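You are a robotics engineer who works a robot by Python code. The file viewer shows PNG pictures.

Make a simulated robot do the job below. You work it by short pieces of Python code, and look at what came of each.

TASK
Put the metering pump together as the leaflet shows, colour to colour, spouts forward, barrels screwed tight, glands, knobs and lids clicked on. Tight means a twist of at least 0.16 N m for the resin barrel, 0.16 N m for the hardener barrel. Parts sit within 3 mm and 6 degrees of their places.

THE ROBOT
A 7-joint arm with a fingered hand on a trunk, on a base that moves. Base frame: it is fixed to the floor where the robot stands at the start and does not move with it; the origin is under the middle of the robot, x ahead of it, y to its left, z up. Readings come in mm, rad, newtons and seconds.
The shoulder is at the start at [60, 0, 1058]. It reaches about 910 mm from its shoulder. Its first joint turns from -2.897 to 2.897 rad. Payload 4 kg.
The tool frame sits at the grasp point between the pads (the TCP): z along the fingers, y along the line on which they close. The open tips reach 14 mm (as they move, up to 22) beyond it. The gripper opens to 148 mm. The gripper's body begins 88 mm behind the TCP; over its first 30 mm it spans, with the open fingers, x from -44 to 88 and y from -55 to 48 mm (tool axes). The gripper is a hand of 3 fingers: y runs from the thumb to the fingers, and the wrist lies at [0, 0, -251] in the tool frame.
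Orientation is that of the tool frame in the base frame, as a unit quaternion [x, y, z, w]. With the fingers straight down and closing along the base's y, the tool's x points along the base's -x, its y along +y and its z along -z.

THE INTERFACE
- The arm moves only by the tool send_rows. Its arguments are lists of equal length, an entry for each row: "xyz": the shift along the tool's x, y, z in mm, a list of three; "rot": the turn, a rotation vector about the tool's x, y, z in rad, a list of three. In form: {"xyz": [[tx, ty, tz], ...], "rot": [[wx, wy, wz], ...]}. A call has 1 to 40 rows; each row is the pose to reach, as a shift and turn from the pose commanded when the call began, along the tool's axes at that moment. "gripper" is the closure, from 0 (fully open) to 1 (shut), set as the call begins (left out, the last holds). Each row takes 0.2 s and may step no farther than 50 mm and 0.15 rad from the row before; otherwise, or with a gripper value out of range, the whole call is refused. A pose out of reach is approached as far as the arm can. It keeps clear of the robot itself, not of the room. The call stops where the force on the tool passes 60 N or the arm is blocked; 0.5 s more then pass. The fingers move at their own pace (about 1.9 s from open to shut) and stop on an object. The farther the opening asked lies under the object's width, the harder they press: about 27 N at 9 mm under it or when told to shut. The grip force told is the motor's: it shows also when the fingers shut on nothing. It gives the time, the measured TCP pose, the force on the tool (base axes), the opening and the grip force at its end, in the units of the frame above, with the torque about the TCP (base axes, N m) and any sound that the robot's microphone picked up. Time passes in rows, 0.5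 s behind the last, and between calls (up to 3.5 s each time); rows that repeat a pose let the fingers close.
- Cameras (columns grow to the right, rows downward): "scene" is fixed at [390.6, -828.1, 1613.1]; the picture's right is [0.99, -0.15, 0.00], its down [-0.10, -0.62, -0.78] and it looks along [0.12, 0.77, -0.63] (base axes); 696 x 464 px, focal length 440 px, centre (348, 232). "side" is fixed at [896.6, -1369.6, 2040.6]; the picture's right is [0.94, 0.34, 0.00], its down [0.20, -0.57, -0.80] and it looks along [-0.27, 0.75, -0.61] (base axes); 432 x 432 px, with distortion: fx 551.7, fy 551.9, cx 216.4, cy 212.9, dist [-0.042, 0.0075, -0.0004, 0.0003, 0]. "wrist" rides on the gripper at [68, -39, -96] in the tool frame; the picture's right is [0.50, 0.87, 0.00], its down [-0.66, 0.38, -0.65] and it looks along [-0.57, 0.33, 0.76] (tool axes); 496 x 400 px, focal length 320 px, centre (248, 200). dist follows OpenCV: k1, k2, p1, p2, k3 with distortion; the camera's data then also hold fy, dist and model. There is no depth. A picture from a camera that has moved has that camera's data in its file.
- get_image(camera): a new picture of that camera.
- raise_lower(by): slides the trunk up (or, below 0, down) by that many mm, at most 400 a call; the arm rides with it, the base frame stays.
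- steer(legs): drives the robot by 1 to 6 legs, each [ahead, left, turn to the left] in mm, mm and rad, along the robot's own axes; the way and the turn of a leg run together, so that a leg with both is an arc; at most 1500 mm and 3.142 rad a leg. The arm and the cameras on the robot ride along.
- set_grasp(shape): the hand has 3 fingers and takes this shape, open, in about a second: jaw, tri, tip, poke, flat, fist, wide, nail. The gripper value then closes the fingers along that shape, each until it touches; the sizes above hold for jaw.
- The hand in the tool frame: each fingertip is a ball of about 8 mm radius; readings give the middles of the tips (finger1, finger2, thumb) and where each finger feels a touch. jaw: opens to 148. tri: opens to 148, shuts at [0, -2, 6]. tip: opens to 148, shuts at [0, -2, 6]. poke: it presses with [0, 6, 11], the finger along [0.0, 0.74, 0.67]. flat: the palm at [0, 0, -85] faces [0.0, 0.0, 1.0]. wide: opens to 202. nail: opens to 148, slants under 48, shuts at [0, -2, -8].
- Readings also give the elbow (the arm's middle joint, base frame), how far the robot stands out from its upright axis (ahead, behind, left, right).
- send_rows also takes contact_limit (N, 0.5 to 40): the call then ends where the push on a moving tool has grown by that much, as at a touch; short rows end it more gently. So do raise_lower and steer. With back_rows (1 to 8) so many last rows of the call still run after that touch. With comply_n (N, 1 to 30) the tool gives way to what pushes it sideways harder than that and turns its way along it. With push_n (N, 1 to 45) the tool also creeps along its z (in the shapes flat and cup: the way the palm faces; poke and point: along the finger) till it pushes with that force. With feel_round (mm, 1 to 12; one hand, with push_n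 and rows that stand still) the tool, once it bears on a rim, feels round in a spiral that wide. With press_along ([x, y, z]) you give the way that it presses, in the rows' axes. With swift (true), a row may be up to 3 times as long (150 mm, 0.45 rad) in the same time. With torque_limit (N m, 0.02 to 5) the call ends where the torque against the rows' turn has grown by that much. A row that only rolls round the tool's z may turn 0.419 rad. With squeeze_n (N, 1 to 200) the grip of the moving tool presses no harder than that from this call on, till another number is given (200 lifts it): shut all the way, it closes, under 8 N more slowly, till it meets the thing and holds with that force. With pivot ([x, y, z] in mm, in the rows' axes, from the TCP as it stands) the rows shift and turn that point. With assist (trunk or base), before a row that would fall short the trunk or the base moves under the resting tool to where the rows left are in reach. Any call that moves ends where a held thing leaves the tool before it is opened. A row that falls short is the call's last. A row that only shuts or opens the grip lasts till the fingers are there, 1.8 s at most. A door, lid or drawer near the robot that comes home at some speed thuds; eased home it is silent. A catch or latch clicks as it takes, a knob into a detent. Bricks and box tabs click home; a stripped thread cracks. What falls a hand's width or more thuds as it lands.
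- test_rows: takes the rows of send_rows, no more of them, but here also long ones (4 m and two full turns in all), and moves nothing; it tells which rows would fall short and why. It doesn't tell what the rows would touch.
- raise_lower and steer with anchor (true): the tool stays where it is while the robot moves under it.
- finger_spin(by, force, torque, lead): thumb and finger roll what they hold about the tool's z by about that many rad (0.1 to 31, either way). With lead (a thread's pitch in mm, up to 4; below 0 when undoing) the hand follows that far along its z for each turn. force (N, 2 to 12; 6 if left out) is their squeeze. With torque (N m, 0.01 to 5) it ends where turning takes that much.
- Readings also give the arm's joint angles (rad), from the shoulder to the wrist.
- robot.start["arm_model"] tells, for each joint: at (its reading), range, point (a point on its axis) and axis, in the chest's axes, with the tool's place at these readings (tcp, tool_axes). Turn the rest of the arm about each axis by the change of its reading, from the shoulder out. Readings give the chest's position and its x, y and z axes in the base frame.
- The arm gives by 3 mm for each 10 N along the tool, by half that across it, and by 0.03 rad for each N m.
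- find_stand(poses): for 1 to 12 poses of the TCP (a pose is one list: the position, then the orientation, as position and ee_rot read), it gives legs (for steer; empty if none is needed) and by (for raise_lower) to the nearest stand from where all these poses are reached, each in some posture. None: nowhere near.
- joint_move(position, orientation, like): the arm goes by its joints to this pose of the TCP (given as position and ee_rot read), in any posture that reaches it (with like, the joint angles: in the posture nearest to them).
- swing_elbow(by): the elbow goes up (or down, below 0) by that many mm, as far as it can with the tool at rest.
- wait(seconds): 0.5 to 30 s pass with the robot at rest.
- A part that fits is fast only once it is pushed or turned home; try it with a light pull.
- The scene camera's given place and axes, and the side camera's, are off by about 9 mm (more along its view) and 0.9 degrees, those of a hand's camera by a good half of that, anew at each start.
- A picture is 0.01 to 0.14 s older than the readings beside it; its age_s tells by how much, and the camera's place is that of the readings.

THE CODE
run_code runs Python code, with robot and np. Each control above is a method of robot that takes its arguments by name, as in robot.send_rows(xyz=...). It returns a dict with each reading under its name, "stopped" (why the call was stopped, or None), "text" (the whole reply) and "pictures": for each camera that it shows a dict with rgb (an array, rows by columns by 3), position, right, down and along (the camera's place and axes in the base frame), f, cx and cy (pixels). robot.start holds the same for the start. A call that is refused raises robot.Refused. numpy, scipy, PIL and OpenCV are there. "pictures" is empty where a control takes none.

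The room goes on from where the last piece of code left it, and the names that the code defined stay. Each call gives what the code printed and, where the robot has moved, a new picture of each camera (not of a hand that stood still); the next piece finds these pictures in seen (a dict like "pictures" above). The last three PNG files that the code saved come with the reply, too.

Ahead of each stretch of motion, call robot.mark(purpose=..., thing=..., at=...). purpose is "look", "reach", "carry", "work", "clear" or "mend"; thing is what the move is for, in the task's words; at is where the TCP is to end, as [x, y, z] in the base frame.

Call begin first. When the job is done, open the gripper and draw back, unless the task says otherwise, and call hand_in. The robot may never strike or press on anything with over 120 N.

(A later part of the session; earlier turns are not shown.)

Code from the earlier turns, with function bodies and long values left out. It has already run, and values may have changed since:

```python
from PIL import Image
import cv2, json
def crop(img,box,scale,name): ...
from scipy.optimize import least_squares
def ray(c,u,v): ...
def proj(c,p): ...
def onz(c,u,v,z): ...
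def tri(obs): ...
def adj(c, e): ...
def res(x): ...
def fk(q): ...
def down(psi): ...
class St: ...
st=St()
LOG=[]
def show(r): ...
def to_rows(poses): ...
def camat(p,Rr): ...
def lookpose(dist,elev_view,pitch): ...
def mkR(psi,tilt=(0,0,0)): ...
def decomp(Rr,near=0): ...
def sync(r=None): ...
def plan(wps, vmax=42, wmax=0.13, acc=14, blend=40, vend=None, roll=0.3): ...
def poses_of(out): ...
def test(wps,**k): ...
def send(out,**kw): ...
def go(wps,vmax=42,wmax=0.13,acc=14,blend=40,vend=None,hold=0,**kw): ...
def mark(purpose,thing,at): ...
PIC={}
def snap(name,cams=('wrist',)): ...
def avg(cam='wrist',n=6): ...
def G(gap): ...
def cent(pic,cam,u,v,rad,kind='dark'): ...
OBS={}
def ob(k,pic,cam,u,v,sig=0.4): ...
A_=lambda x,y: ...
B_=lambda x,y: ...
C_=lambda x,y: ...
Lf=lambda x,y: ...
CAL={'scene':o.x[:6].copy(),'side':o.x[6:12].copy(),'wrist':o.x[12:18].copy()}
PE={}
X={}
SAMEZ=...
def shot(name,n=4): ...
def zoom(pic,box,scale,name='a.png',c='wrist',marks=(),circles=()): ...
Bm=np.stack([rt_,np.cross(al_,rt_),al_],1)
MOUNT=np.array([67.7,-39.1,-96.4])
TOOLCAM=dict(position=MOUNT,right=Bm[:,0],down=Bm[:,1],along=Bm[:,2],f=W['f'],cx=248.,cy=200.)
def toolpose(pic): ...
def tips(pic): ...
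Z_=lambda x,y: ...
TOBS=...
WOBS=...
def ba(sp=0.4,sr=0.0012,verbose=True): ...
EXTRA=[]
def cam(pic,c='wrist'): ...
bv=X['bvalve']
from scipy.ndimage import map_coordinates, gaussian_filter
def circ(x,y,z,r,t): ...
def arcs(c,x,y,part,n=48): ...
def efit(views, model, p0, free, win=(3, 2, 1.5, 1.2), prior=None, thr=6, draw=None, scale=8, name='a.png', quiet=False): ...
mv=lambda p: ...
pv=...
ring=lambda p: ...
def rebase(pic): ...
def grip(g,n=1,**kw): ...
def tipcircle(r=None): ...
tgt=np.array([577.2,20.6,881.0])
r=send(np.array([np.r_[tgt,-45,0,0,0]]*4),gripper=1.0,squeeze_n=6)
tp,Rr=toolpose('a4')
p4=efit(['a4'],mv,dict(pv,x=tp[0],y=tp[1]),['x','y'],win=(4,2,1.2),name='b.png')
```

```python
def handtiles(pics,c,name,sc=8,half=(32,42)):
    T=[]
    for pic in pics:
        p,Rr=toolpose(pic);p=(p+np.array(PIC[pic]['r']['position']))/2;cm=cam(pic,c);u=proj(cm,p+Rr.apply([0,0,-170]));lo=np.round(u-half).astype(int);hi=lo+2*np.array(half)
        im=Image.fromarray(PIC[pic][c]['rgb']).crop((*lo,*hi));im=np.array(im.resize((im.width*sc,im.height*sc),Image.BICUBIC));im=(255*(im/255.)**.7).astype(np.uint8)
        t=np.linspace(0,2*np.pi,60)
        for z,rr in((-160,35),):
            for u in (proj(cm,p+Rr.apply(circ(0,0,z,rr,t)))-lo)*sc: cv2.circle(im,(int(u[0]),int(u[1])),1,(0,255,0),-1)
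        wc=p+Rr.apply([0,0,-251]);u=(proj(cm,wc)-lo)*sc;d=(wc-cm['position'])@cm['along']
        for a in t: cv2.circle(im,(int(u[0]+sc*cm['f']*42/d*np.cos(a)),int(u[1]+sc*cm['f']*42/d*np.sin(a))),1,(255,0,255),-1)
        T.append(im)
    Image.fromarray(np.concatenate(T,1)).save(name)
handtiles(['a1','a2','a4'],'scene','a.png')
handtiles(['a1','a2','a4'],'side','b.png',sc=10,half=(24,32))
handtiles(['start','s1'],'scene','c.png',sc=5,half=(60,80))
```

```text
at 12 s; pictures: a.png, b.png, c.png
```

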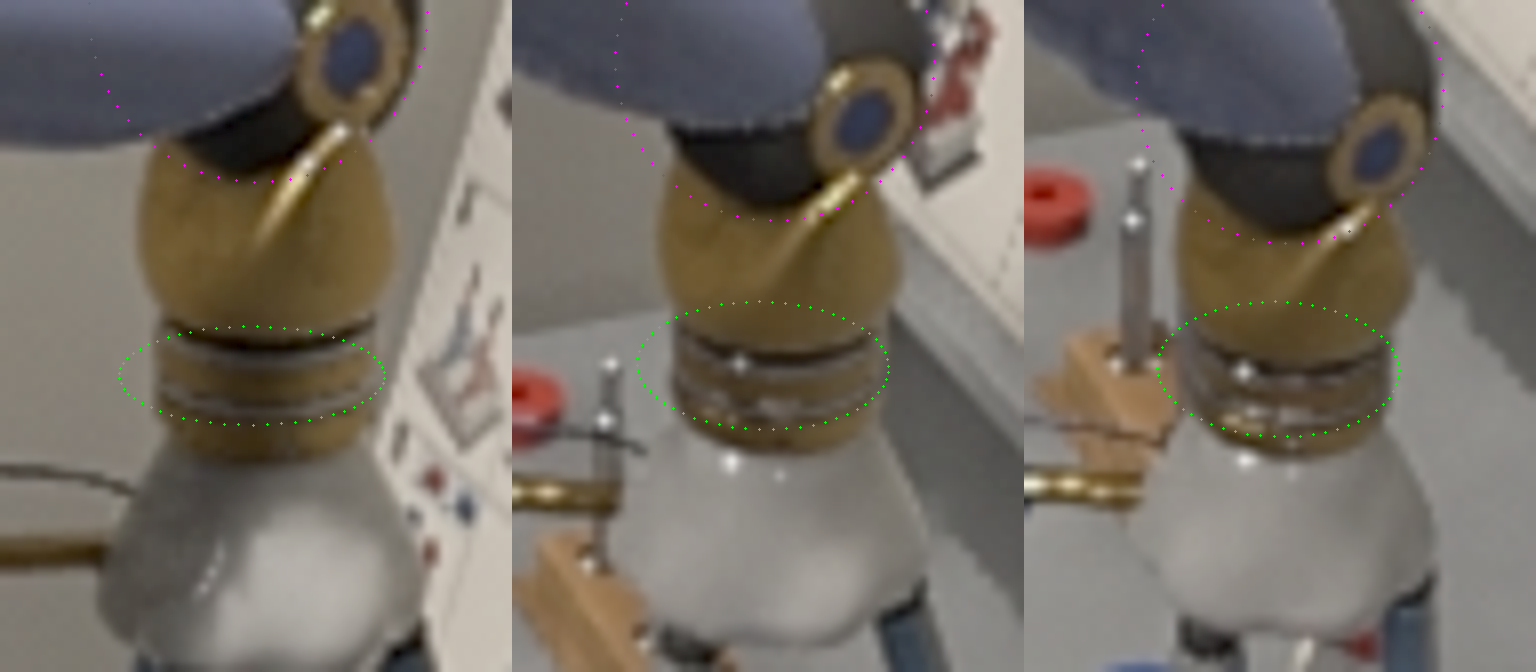

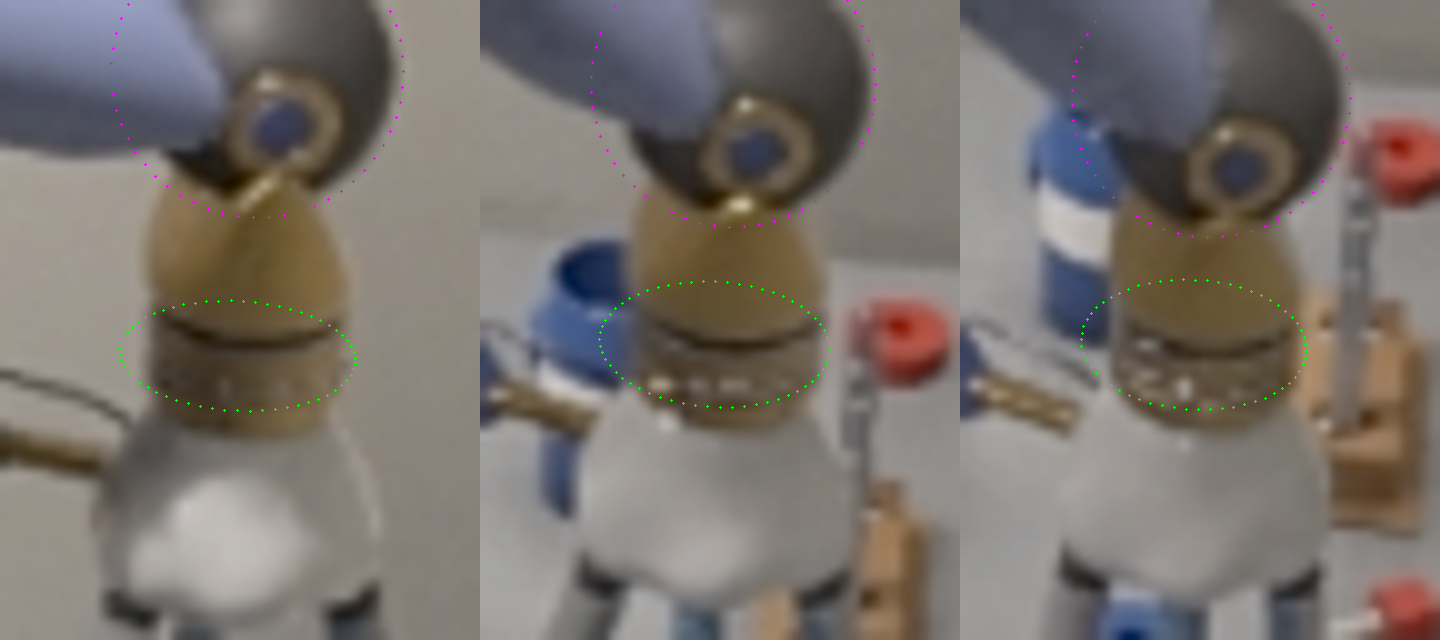

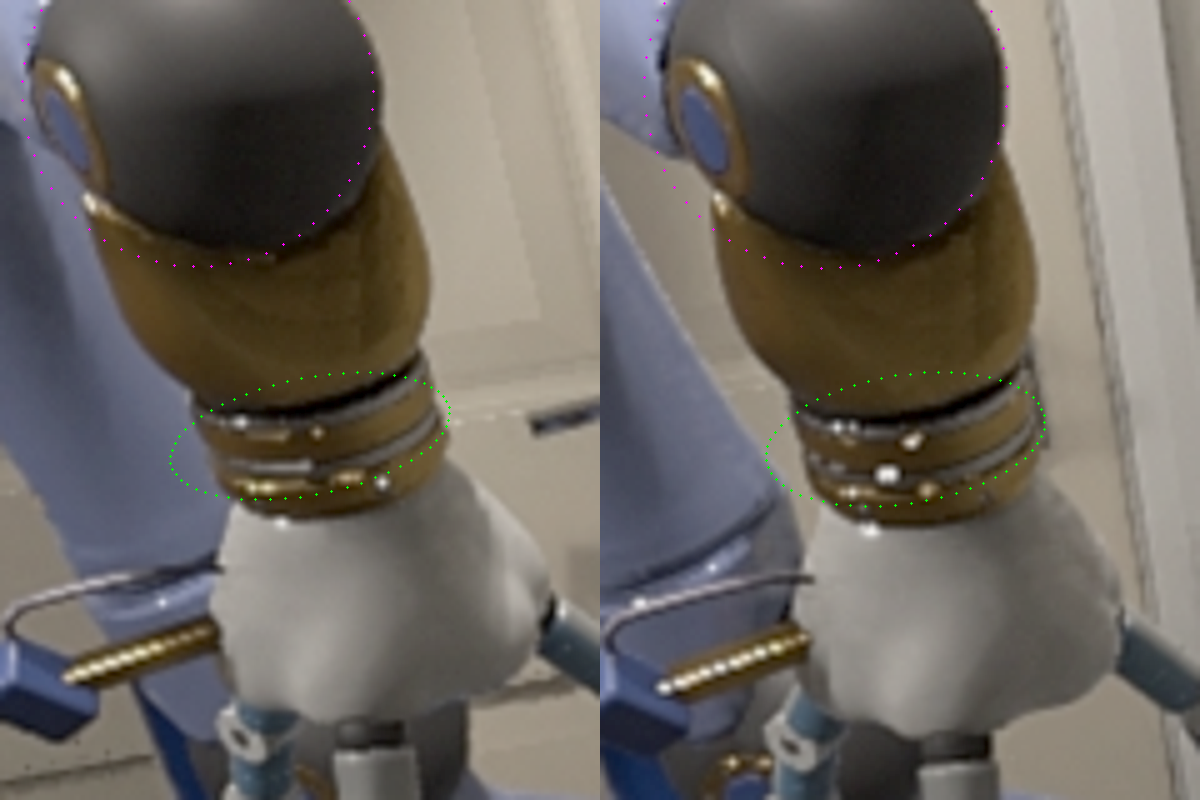

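```python
# axis observations: u of the tool axis at z=-160, offsets as seen in the tiles
AX=[]
for pic,c,du in (('a1','scene',14/8),('a2','scene',14.5/8),('a4','scene',10/8),('a1','side',.95),('a2','side',1.1),('a4','side',1.0),('start','scene',(320-310)/5),('s1','scene',(920-906)/5)):
    p,Rr=toolpose(pic);p=(p+np.array(PIC[pic]['r']['position']))/2;q=p+Rr.apply([0,0,-160]);AX.append((c,q,proj(cam(pic,c),q)[0]+du,0.35 if pic[0]=='a' else .9))
gl=lambda p:[(p['x'],p['y'],p['z'],p['ri'],'all'),(p['x'],p['y'],p['z'],p['r'],(100,260)),(p['x'],p['y'],p['z']-p['h'],p['r'],(-70,70))]
x,y,z=X['bgland'];pg=efit(['a1','a2'],gl,dict(x=x,y=y,z=z,ri=6.3,r=19.5,h=14),['x','y','z','ri','r','h'],name='b.png')
for pic in('a1','a2','a3','a4'):
    q=efit([pic],lambda p:gl(p)[:2],pg,['x','y'],win=(5,3,1.5,1.2),draw=False);ob('bgland',pic,'wrist',*proj(cam(pic),[q['x'],q['y'],q['z']]),0.25)
ob('bvalve','a3','wrist',*cent('a3','wrist',130+557/5,90+494/5,11,'grey'),0.25);ob('bvalve','a4','wrist',*cent('a4','wrist',130+582/5,90+512/5,11,'grey'),0.6)
def ba(sp=0.6,sr=0.0015,verbose=True):
    ks=[k for k in OBS if len(OBS[k])>1];wp=sorted({p for k in ks for p,c in OBS[k] if c=='wrist'})
    X0=np.array([X[k] if k in X else tri([(cam(p,c),u,v) for (p,c),(u,v,_) in OBS[k].items()])[0] for k in ks]);n=18+6*len(wp);names=('scene','side','wrist')
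    WT=[tips(p)[i] for p,c,i,uv in WOBS];ki={k:i for i,k in enumerate(ks)};grp={}
    for k in ks:
        for (p,c),(u,v,sg) in OBS[k].items(): grp.setdefault((p,c),[]).append((ki[k],u,v,sg))
    grp={g:np.array(v) for g,v in grp.items()}
    def res(x,lab=None):
        cs={c:adj(PIC['start'][c],x[6*i:6*i+6]) for i,c in enumerate(names[:2])}
        w0={p:adj(PIC[p]['wrist'],x[18+6*i:24+6*i]) for i,p in enumerate(wp)};ws={p:adj(w0[p],x[12:18]) for p in wp}
        XX=x[n:].reshape(-1,3);Z=dict(zip(ks,XX));r=[]
        for (p,c),A in grp.items():
            e=proj(ws[p] if c=='wrist' else cs[c],XX[A[:,0].astype(int)])-A[:,1:3];r+=list((e/A[:,3:]).ravel())
            if lab is not None: lab+=[(ks[int(a[0])],p,c,ee.round(1).tolist()) for a,ee in zip(A,e) if np.linalg.norm(ee)>2.5*a[3]]
        tc=adj(TOOLCAM,x[12:18]);E=np.array([proj(tc,p)-uv for p,uv,sg in TOBS])
        r+=[(E[0,0]+E[2,0])/2/1.0,E[1,0]/.8,E[3,0]/.6]+list(E[:,1]/3)
        if lab is not None: lab.append(E.round(1).tolist())
        for (p,c,i,uv),t in zip(WOBS,WT):
            e=proj(cs[c],t)-uv;r+=list(e/1.0)
            if lab is not None: lab.append((c,e.round(1).tolist()))
        for c,q,u,sg in AX:
            e=proj(cs[c],q)[0]-u;r.append(e/sg)
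            if lab is not None: lab.append(round(float(e),1))
        for i,s_ in enumerate((1,1,.55)): r+=list(x[6*i:6*i+3]/(np.array([6,6,14])*s_))+list(x[6*i+3:6*i+6]/(0.014*s_))
        r+=list((x[18:n].reshape(-1,6)/np.array([sp]*3+[sr]*3)).ravel())
        for i,p in enumerate(wp):
            B=np.stack([w0[p]['right'],w0[p]['down'],w0[p]['along']],1)@Bm.T;tp=w0[p]['position']-B@MOUNT
            r+=list((tp-PIC[p]['r']['position'])/0.8)
            for pp,k,v in INTOOL:
                if pp==p: r+=list(((B.T@(Z[k]-tp))[:2]-v)/0.7)
        for g in SAMEZ:
            g=[k for k in g if k in Z]
            for a in g[1:]: r.append((Z[a][2]-Z[g[0]][2])/0.2)
        for f in EXTRA: r+=list(f(Z))
        return np.array(r)
    x0=np.r_[CAL['scene'],CAL['side'],CAL['wrist'],np.ravel([PE.get(p,np.zeros(6)) for p in wp]),X0.ravel()]
    o=least_squares(res,x0,loss='soft_l1',f_scale=2,max_nfev=12,x_scale=np.r_[np.tile([1,1,1,.002,.002,.002],3+len(wp)),np.ones(X0.size)])
    for i,c in enumerate(names): CAL[c]=o.x[6*i:6*i+6].copy()
    for i,p in enumerate(wp): PE[p]=o.x[18+6*i:24+6*i].copy()
    X.update(zip(ks,o.x[n:].reshape(-1,3)))
    sd=np.sqrt(np.diag(np.linalg.inv(o.jac.T@o.jac)));lab=[];res(o.x,lab)
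    print('cost',o.cost,len(o.fun)-len(o.x),lab);u_=[1,1,1,1e3,1e3,1e3]
    for i,c in enumerate(names): print(c,CAL[c]*u_,sd[6*i:6*i+6]*u_)
    if verbose:
        for p in wp: print(p,PE[p]*u_)
        for k,d in zip(ks,sd[n:].reshape(-1,3)): print(k,X[k],d)
INTOOL=[('a4','bvalve',(0.8,-0.4))]
ba()
print(toolpose('a4')[0])
```

```text
{'x': 547.07, 'y': 77.34, 'z': 873.0, 'ri': 6.73, 'r': 20.44, 'h': 15.25} n 164 med 0.11
{'x': 547.16, 'y': 77.3} n 71 med 0.13
{'x': 547.05, 'y': 77.34} n 69 med 0.09
{'x': 548.34, 'y': 76.93} n 71 med 0.13
{'x': 547.35, 'y': 77.19} n 71 med 0.12
cost 42.07525555077304 178 [[[-4.4, 2.7], [-0.9, -0.6], [5.1, 3.8], [-0.1, -0.1]], ('scene', [-0.7, -0.8]), ('scene', [-0.9, -1.7]), ('scene', [-0.3, -1.8]), ('side', [-0.5, -0.6]), ('side', [-1.1, -1.5]), -0.2, -0.7, -0.3, -0.0, -0.4, -0.3, 0.3, -0.4]
scene [ -6.17  -1.2    7.42  -2.67 -28.53  -9.53] [2.22 3.21 1.99 2.93 2.36 2.05]
side [ -1.72   0.85   9.39  -4.49 -16.28  -8.5 ] [4.38 4.79 6.01 2.69 2.64 2.4 ]
wrist [ 0.21  0.6  -6.6   0.98  5.06 -3.82] [0.35 0.65 0.85 1.49 1.59 1.55]
a1 [ 0.23  0.05 -0.12 -0.18  0.68 -0.34]
a2 [-0.05 -0.11  0.27 -0.02  0.37 -0.3 ]
a3 [-0.25 -1.1  -0.25  0.55 -0.08 -0.4 ]
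a4 [-0.33 -0.38  0.2   0.37 -0.46  0.61]
leaf [-0.08 -0.02  0.02  0.52 -0.34 -0.19]
s1 [ 0.77 -0.08  0.01 -0.71  1.21 -0.09]
start [-0.01 -0.62 -0.03  0.91 -0.82  0.35]
bsq [ 507.96 -169.98  907.03] [0.65 0.53 1.07]
bmid [ 555.05 -164.23  907.01] [0.7  0.55 1.08]
bbig [ 618.65 -156.59  907.04] [0.59 0.5  1.06]
rsq [ 518.99 -265.35  907.06] [0.72 0.5  1.08]
rmid [ 566.56 -259.26  907.  ] [0.76 0.51 1.08]
rbig [ 629.88 -251.83  907.01] [0.83 0.53 1.08]
bgland [545.86  77.46 873.09] [0.6  0.44 1.16]
knob1 [466.62 -24.51 875.34] [1.27 1.72 2.1 ]
knob2 [483.01 -63.03 874.7 ] [1.25 1.56 2.03]
rod1 [573.41 266.7  966.68] [0.93 1.11 1.49]
rod2 [585.29 211.6  966.68] [0.93 0.87 1.49]
bspout [442.16 140.87 885.48] [0.98 1.41 1.39]
rspout [631.2  115.42 885.48] [0.83 0.63 1.38]
rbarrel [573.52 -30.72 928.5 ] [0.61 0.51 1.13]
bbarrel [ 545.51 -413.67  928.51] [1.03 0.69 1.14]
rtank [ 619.73 -410.98  952.45] [1.35 2.12 3.  ]
btank [479.68 283.08 952.45] [1.62 5.24 3.  ]
rlid [647.19  32.18 869.29] [0.97 0.58 1.6 ]
rgland [558.42 407.94 873.08] [1.84 3.44 1.18]
yellow [364.53 290.77 879.25] [ 2.21 11.03  7.54]
rvalve [ 499.76 -441.11  882.24] [1.01 0.74 1.09]
spring2 [ 734.53 -403.28  883.19] [1.69 2.39 3.68]
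spring1 [ 643.56 -346.68  888.2 ] [1.81 1.07 1.93]
tabFL [297.95 417.85 859.23] [ 3.01 13.94  8.84]
plateFR [ 496.17 -333.94  868.03] [1.1  0.65 1.59]
bvalve [574.61  21.19 882.29] [0.54 0.37 1.08]
Lb [ 721.11  145.33 1074.18] [1.33 0.54 1.21]
Lr [ 727.59  113.41 1074.19] [1.35 0.52 1.23]
Ly [ 718.78  128.03 1053.17] [1.15 0.53 1.19]
LTR [ 802.23   54.26 1303.67] [1.68 1.26 1.36]
LBR [ 727.43   38.12 1012.83] [1.51 1.01 1.76]
[575.42  20.94 879.94]
at 12 s; pictures: b.png
```

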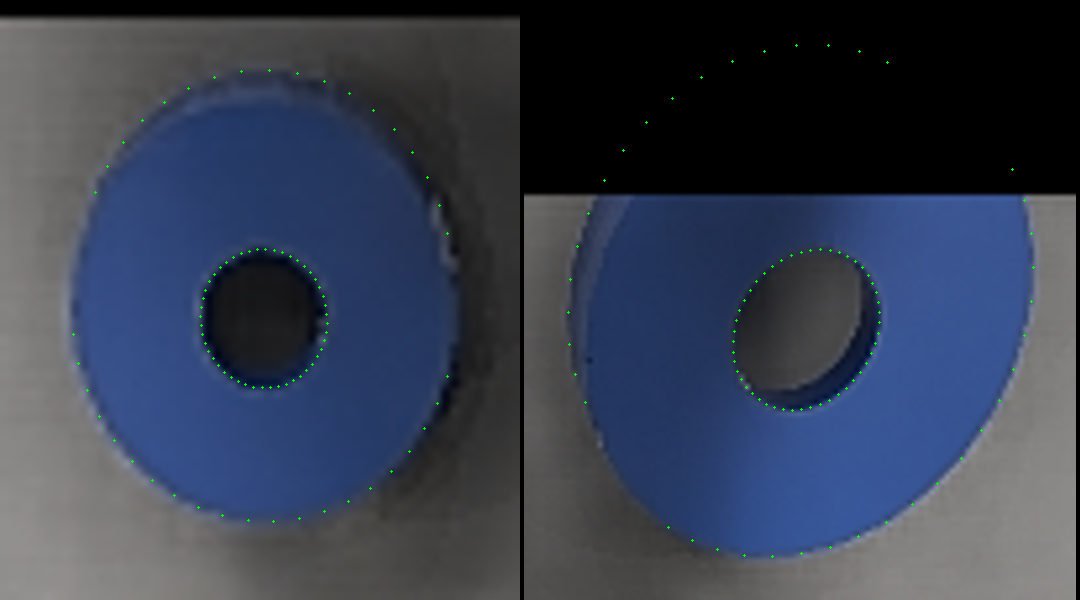

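```python
rebase('a4');p=st.p.copy();b=X['bmid']
mark('carry','blue valve',[b[0],b[1],b[2]+21.5])
r=go([([p[0],p[1],985],-45,(0,0,0)),([b[0],b[1],985],-55),([b[0],b[1],955],-55)],blend=[25,30],vend=5)
shot('b1');zoom('b1',(100,0,400,230),5,marks=[X['bmid'],X['bsq'],X['bbig']],circles=[(b[0],b[1],b[2]+8.2,16.3)])
```

```text
t 14.5 stop None pos [553.9, -165.9, 954.4] F [0.3, -0.5, -0.5] T [0.0, 0.0, 0.03] gap 10.9 ff 3.9
   q [0.712, 0.374, 0.48, 1.85, -0.206, 0.97, -0.752] tips [[13.5, 7.6, 6.8], [-11.7, 5.2, 5.3], [-0.6, -13.9, 5.3]]
    {'touch': [[8.0, 3.5, 5.7], [-5.1, 2.1, 5.9], [1.3, -8.6, 5.5]], "joints allow a turn about the tool's z of": [4.014, -2.967]}
at 15 s; pictures: scene, wrist, side, a.png
```

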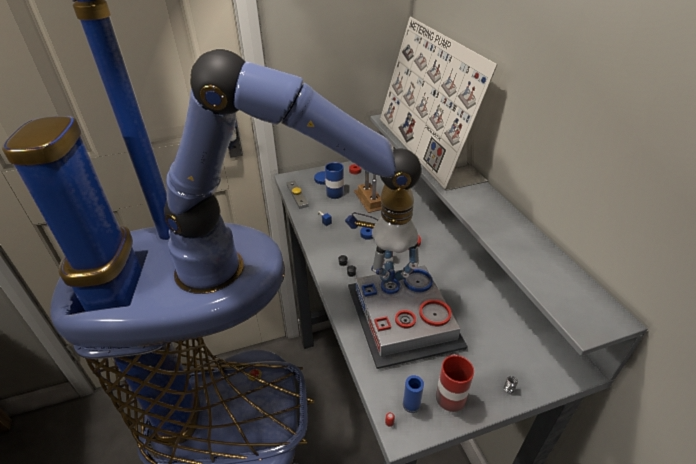

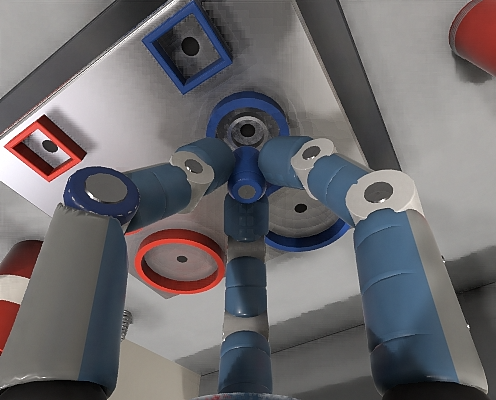

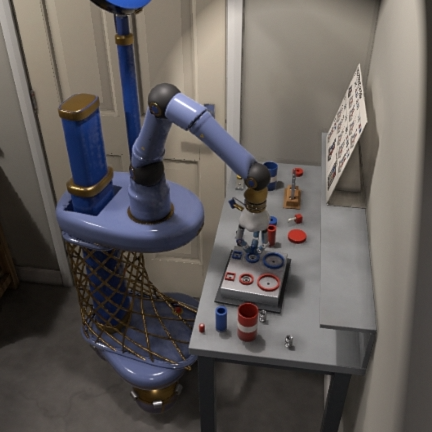

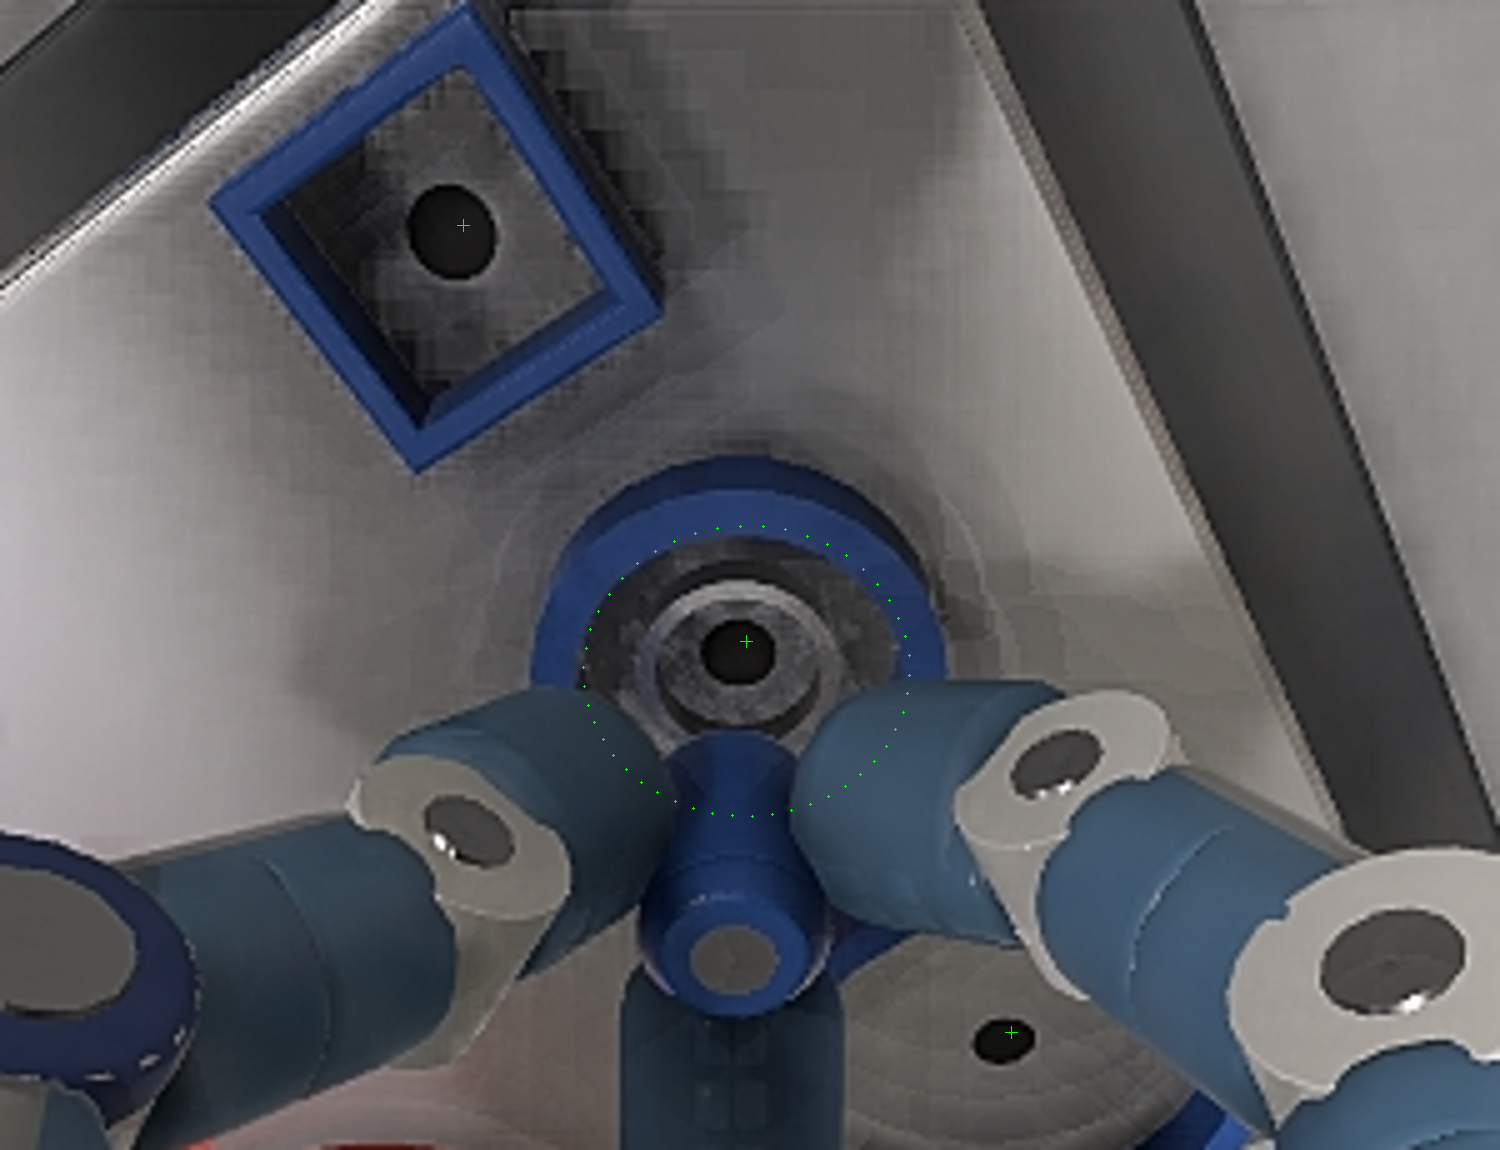

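```python
Z_=lambda x,y:(100+x/5,y/5)
for k,uv,rd in (('bsq',Z_(452,232),12),('bmid',Z_(738,653),9),('bbig',Z_(1004,1041),9),('rbig',(181.5,259),7),('rsq',(49.5,147),9)):
    ob(k,'b1','wrist',*cent('b1','wrist',*uv,rd),0.2 if k!='rsq' else 1.0)
ba(verbose=False)
for k in('bsq','bmid','bbig','rsq','rmid','rbig'): print(k,X[k])
b=X['bmid']
seat=lambda p:[(p['x'],p['y'],p['z']+p['h'],p['ri'],(-95,95)),(p['x'],p['y'],p['z']+p['h'],p['ro'],(-90,90)),(p['x'],p['y'],p['z'],p['ro'],(-50,50)),
   (p['x'],p['y'],p['z']+p['hs'],p['si'],(-120,120)),(p['x'],p['y'],p['z']+p['hs'],p['so'],(-60,60)),(p['x'],p['y'],p['z'],p['so'],(-40,40)),(p['x'],p['y'],p['z'],p['si'],(130,230))]
ps=efit(['b1'],seat,dict(x=b[0],y=b[1],z=b[2],h=8.2,ri=16.4,ro=20.8,hs=4,si=8.5,so=10.3),['h','ri','ro','hs','si','so'],win=(1.5,1.2,1.2))
tp,Rr=toolpose('b1');print(tp,decomp(Rr))
mv2=lambda p:[(p['x'],p['y'],p['z'],p['rd'],'all'),(p['xb'],p['yb'],p['z']-p['h'],p['r'],(-45,45))]
q=efit(['b1'],mv2,dict(pv,x=tp[0],y=tp[1],xb=tp[0],yb=tp[1],z=tp[2]+2.3,h=23.3,rd=3.45,r=7.8),['x','y','xb','yb'],win=(3,2,1.2),name='b.png')
print('top',q['x']-tp[0],q['y']-tp[1],'foot',q['xb']-tp[0],q['yb']-tp[1])
```

```text
cost 37.76953162439171 191 [[[-5.0, 1.6], [-0.8, -2.5], [6.1, 2.6], [-0.0, -2.3]], ('scene', [-0.3, -0.1]), ('scene', [-0.6, -0.9]), ('scene', [0.1, -1.0]), ('side', [-0.2, -0.0]), ('side', [-0.9, -0.9]), 0.1, -0.4, -0.0, 0.1, -0.2, -0.1, 0.5, -0.3]
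scene [ -5.91  -1.61   7.93  -1.64 -29.48  -9.42] [2.14 3.12 1.93 2.87 2.29 1.91]
side [ -1.43   0.11  12.67  -3.84 -16.75  -6.95] [4.3  4.74 5.91 2.67 2.59 2.29]
wrist [ 0.18  1.24 -8.57  0.26  4.89 -4.7 ] [0.34 0.63 0.8  1.42 1.53 1.44]
bsq [ 506.6  -170.42  909.61]
bmid [ 554.19 -164.48  909.59]
bbig [ 617.57 -156.81  909.58]
rsq [ 518.17 -265.41  909.6 ]
rmid [ 565.59 -259.37  909.58]
rbig [ 629.   -251.82  909.58]
{'h': 7.64, 'ri': 16.26, 'ro': 20.79, 'hs': 4.91, 'si': 8.46, 'so': 10.29} n 134 med 0.14
[ 555.41 -165.68  955.24] (np.float64(-55.11860250948279), array([0., 0., 0.]))
{'x': 555.95, 'y': -165.61, 'xb': 555.86, 'yb': -165.63} n 61 med 0.35
top 0.5443588510464679 0.06991760802080194 foot 0.4501972526430791 0.04626413336725932
at 15 s; pictures: a.png, b.png
```

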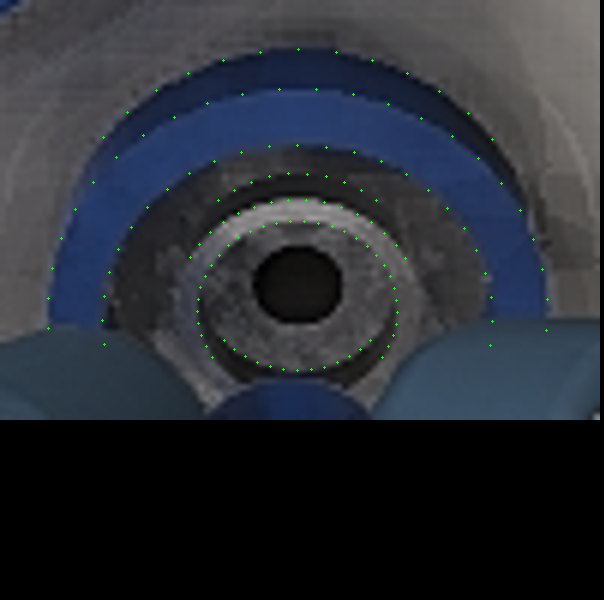

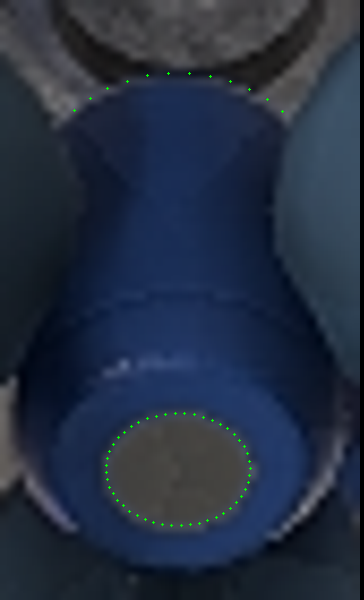

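```python
t4,R4=toolpose('a4');zt=X['bvalve'][2]-t4[2];print('valve top over TCP',zt,X['bvalve'],t4)
q=efit(['b1'],mv2,dict(pv,x=tp[0],y=tp[1],xb=tp[0],yb=tp[1],z=tp[2]+zt,h=23.3,rd=3.45,r=7.8),['x','y','xb','yb'],win=(5,3,2,1.2),name='b.png')
off=np.array([q['xb']-tp[0],q['yb']-tp[1]]);print('top',q['x']-tp[0],q['y']-tp[1],'foot',off)
rebase('b1');xy=b[:2]-off;zrim=b[2]+4.9+23.3-zt;print(xy,zrim)
r=go([([*xy,zrim+9],-55,(0,0,0)),([*xy,zrim-4.5],-55)],vmax=5,acc=3,vend=1.5,blend=2,contact_limit=3)
shot('b2');tp,Rr=toolpose('b2');print(tp)
zoom('b2',(170,100,330,230),9,marks=[X['bmid']])
```

```text
valve top over TCP 4.537438908471245 [573.65  21.05 884.6 ] [575.32  20.67 880.06]
{'x': 554.4, 'y': -164.9, 'xb': 554.47, 'yb': -165.43} n 64 med 0.27
top -1.0110087235501624 0.7755229287296288 foot [-0.94  0.25]
[ 555.13 -164.73] 933.2521557355236
t 16.8 stop stopped in row 7: the force on the tool changed by as much as was asked; the commanded pose now lies on the row's line, as far along as the tool got pos [555.6, -164.7, 930.6] F [0.0, -0.5, 2.5] T [0.0, -0.01, -0.02] gap 10.8 ff 6.2
   q [0.698, 0.405, 0.466, 1.89, -0.229, 0.894, -0.731] tips [[11.8, 7.2, 5.7], [-11.7, 5.2, 5.3], [-0.6, -13.9, 5.3]]
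    {'touch': [[7.4, 3.8, 6.3], [-5.4, 3.2, 6.0], [0.0, -9.2, 6.4]], "joints allow a turn about the tool's z of": [4.887, -2.967], 'stopped in row 7': "the force on the tool changed by as much as was asked; the commanded pose now lies on the row's line, as far along as the tool got"}
[ 556.24 -164.36  929.85]
at 17 s; pictures: scene, wrist, side, b.png, a.png
```

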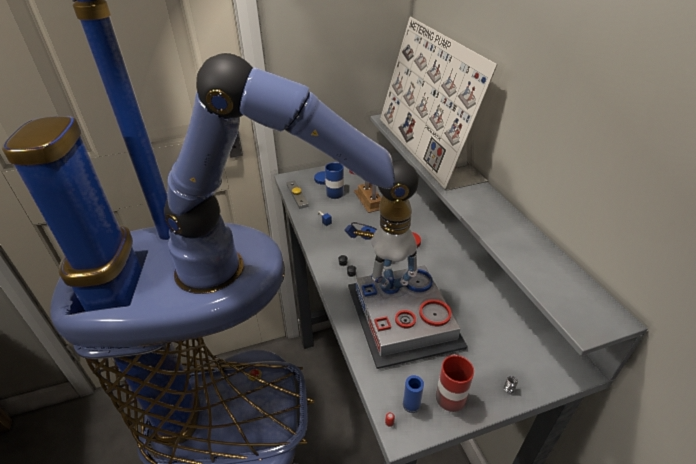

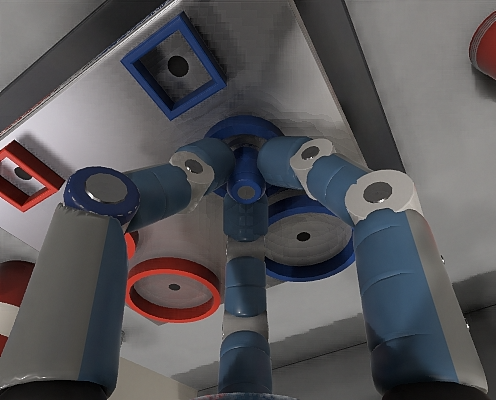

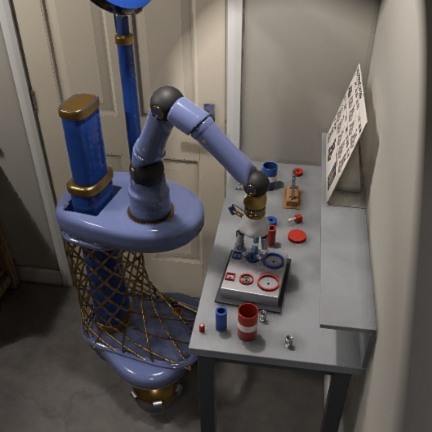

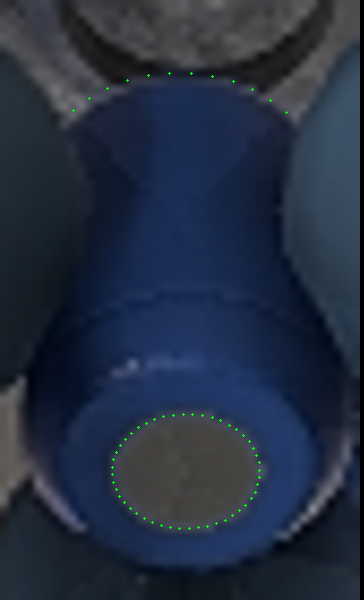

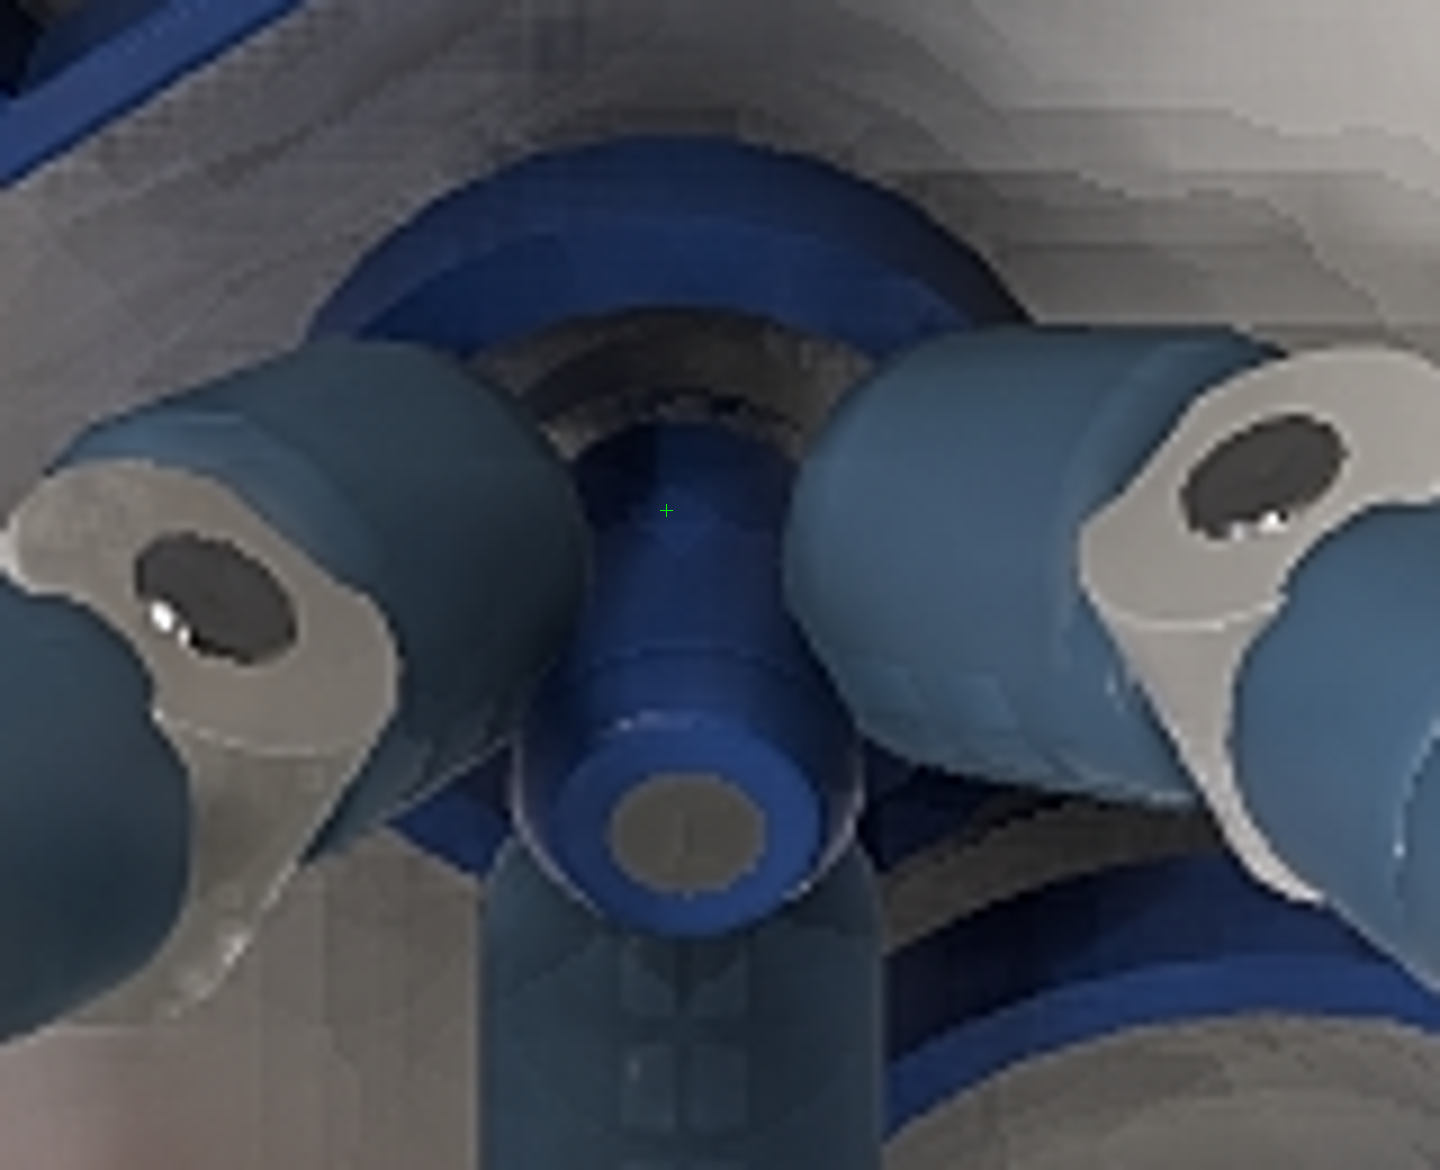

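```python
def release_go(gap,wps,n0=1,**k):
    # open in place, then flow away in the same call
    out=plan(wps,**k);here=np.r_[st.p,st.psi,st.tilt]
    return send(np.r_[np.repeat(here[None],n0,0),out],gripper=G(gap))
p=st.p.copy();v=X['rvalve'];print(v,X['bbarrel'])
mark('clear','blue valve',[p[0],p[1],975])
r=grip(G(30))
mark('reach','red valve',[v[0],v[1],v[2]-1])
r=go([([p[0],p[1],985],-55,(0,0,0)),([v[0],v[1],985],-59),([v[0],v[1],v[2]+38],-59)],blend=[30,25],vend=5)
shot('c1');tp,Rr=toolpose('c1');print(tp)
pv.update(r=7.8,rd=3.45,h=23.3,c=3.8)
q=efit(['c1'],mv,dict(pv,x=v[0],y=v[1],z=v[2]),['x','y'],win=(5,3,1.2),name='b.png')
b=X['bmid'];zoom('c1',(360,260,440,310),14,'a.png','scene',circles=[(b[0],b[1],b[2]+23.3,3.5),(b[0],b[1],b[2]+5,7.8)])
zoom('c1',(230,240,290,280),16,'c.png','side',circles=[(b[0],b[1],b[2]+23.3,3.5),(b[0],b[1],b[2]+5,7.8)])
```

```text
[ 499.13 -441.01  884.57] [ 544.66 -413.58  931.01]
t 18.3 stop None pos [555.4, -164.7, 930.2] F [-0.1, 0.0, -0.5] T [-0.01, 0.02, 0.01] gap 31.4 ff 0.0
   q [0.698, 0.405, 0.466, 1.892, -0.229, 0.894, -0.731] tips [[21.7, 12.6, 5.3], [-22.1, 11.4, 5.6], [-0.3, -23.7, 5.6]]
    {'mean force': [0.34, -0.08, 1.56], 'touch': [None, None, [-0.1, -21.9, 14.1]], "joints allow a turn about the tool's z of": [4.887, -2.967]}
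t 21.4 stop None pos [498.6, -440.6, 921.3] F [-0.1, 0.0, 0.6] T [0.04, -0.01, -0.04] gap 29.6 ff 0.0
   q [1.065, 0.7, 0.325, 1.398, -0.237, 1.087, -1.243] tips [[19.8, 11.6, 6.7], [-20.2, 11.3, 6.5], [0.2, -23.1, 6.6]]
    {"joints allow a turn about the tool's z of": [4.887, -2.094]}
[ 500.09 -439.37  921.39]
{'x': 498.94, 'y': -441.81} n 96 med 0.11
at 21 s; pictures: scene, wrist, side, b.png, a.png, c.png
```

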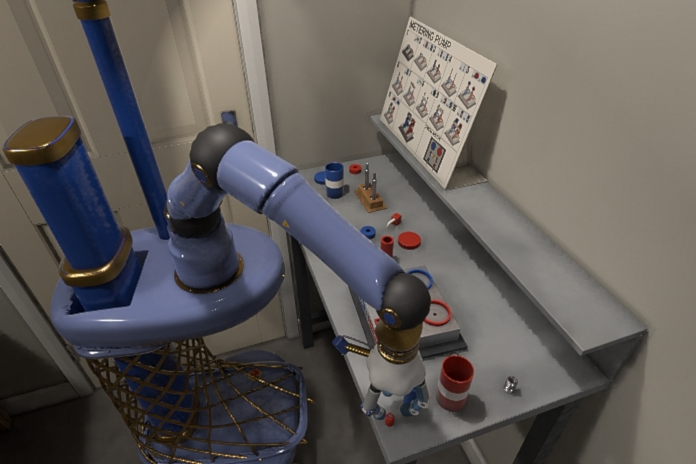

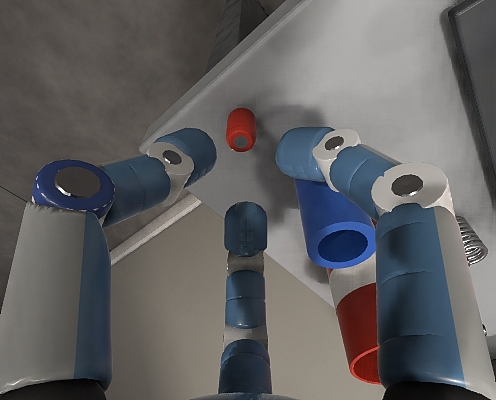

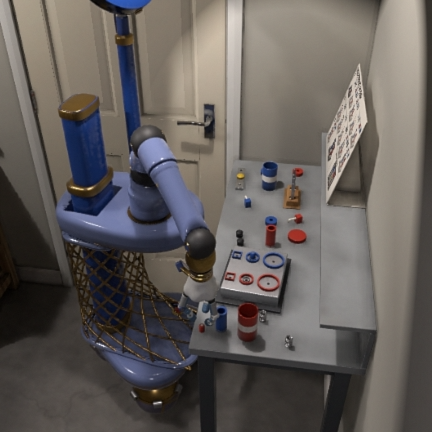

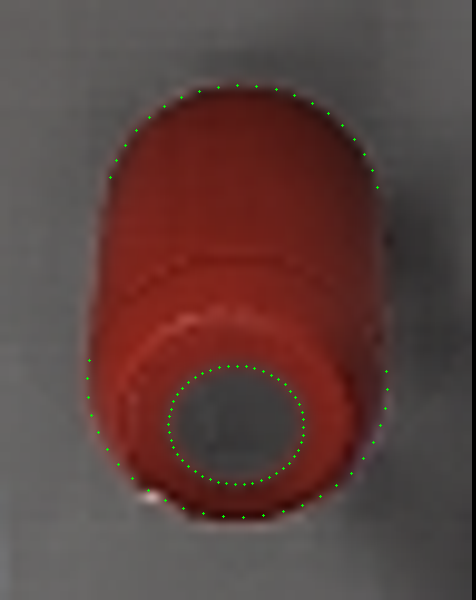

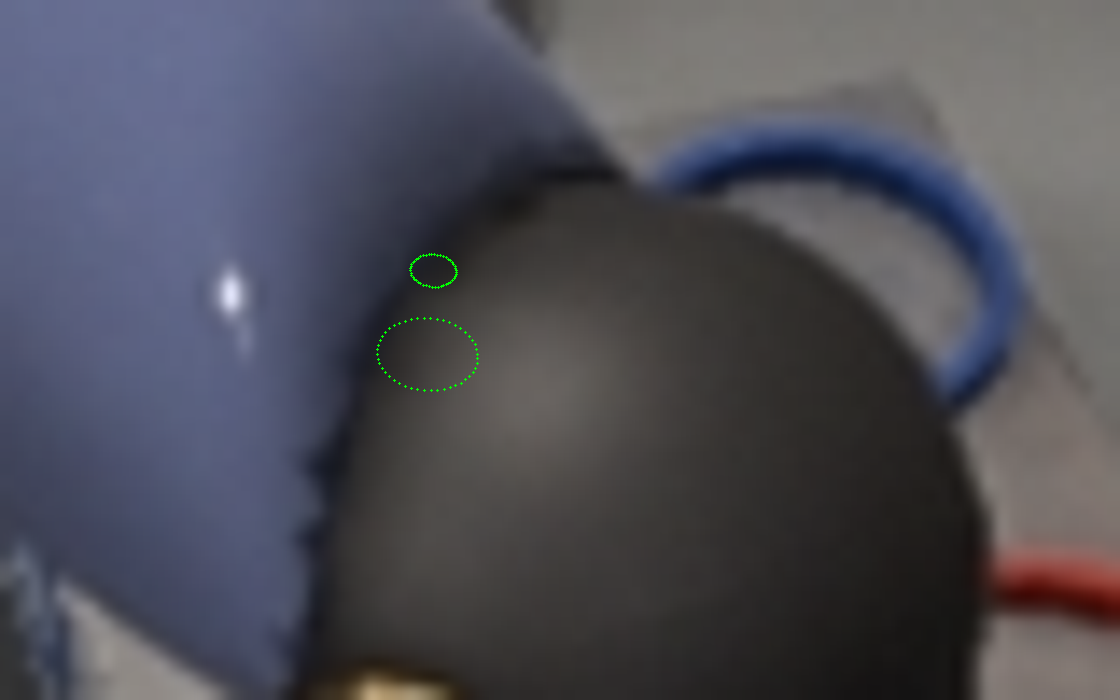

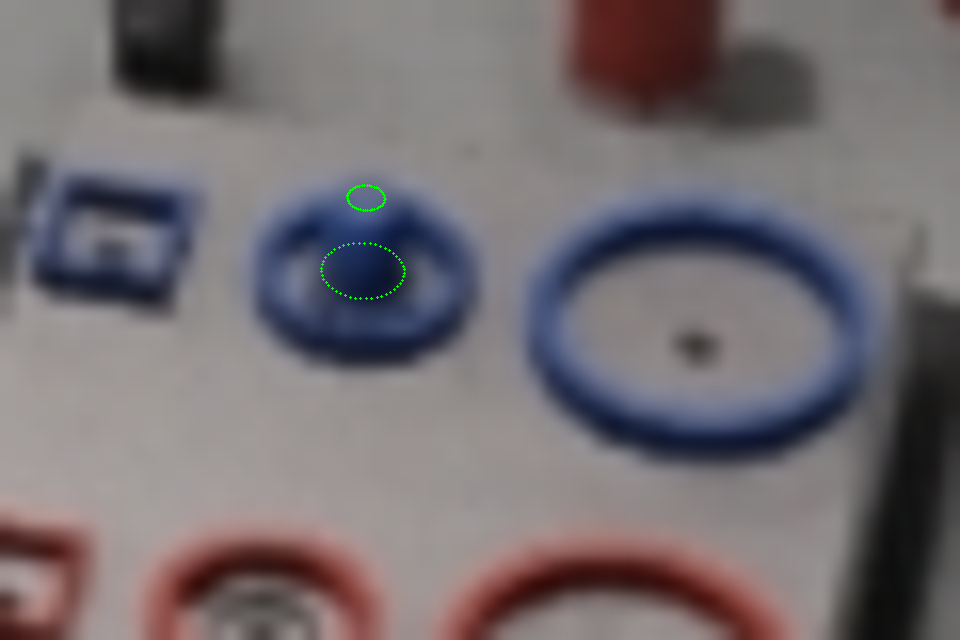

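```python
rebase('c1');tgt=[q['x'],q['y'],v[2]-1.8]
mark('reach','red valve',tgt)
r=go([(tgt,-59,(0,0,0))],vmax=16,acc=8,vend=4)
r=grip(1.0,squeeze_n=6)
shot('c2');tp,Rr=toolpose('c2');zt=v[2]-(tp[2]+r['position'][2])/2;print(tp,zt)
ok=8<r['finger_gap']<17 and all(t is not None for t in r.get('touch',[None]))
if ok:
    b=X['rmid'];p=st.p.copy()
    mark('carry','red valve',[b[0],b[1],b[2]+21])
    r=go([([p[0],p[1],985],-59),([b[0],b[1],985],-59),([b[0],b[1],955],-59)],blend=[25,30],vend=5)
    shot('c3');zoom('c3',(100,0,400,230),5,marks=[X['rmid'],X['rsq'],X['rbig']],circles=[(b[0],b[1],b[2]+7.7,16.3)])
```

```text
t 22.7 stop None pos [496.6, -442.9, 885.3] F [-0.3, 0.1, 0.1] T [-0.04, 0.01, 0.04] gap 29.6 ff 0.1
   q [1.063, 0.754, 0.307, 1.426, -0.251, 1.005, -1.241] tips [[19.8, 11.6, 6.7], [-20.2, 11.3, 6.5], [0.2, -23.1, 6.6]]
    {"joints allow a turn about the tool's z of": [5.061, -2.094]}
t 24.1 stop None pos [496.5, -442.7, 885.8] F [0.6, 0.4, 0.1] T [-0.01, 0.0, -0.01] gap 12.1 ff 6.5
   q [1.063, 0.752, 0.307, 1.426, -0.251, 1.005, -1.241] tips [[13.6, 6.7, 5.3], [-10.5, 7.4, 5.4], [-0.6, -11.6, 4.7]]
    {'mean force': [-0.26, 0.03, 0.19], 'touch': [[9.3, 5.2, 5.9], [-5.9, 4.9, 6.6], [-0.2, -6.3, 6.1]], "joints allow a turn about the tool's z of": [5.061, -2.094]}
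[ 497.49 -442.34  884.52] -0.5897841594045303
t 26.6 stop None pos [563.0, -260.3, 955.1] F [-0.7, -1.2, -0.4] T [0.02, -0.02, -0.01] gap 12.1 ff 5.6
   q [0.784, 0.476, 0.374, 1.67, -0.199, 1.028, -0.887] tips [[13.6, 6.7, 5.3], [-10.5, 7.4, 5.4], [-0.6, -11.6, 4.7]]
    {'touch': [[9.4, 5.3, 6.1], [-6.2, 3.1, 6.2], [-0.5, -5.5, 5.6]], "joints allow a turn about the tool's z of": [4.887, -2.793]}
at 27 s; pictures: scene, wrist, side, a.png
```

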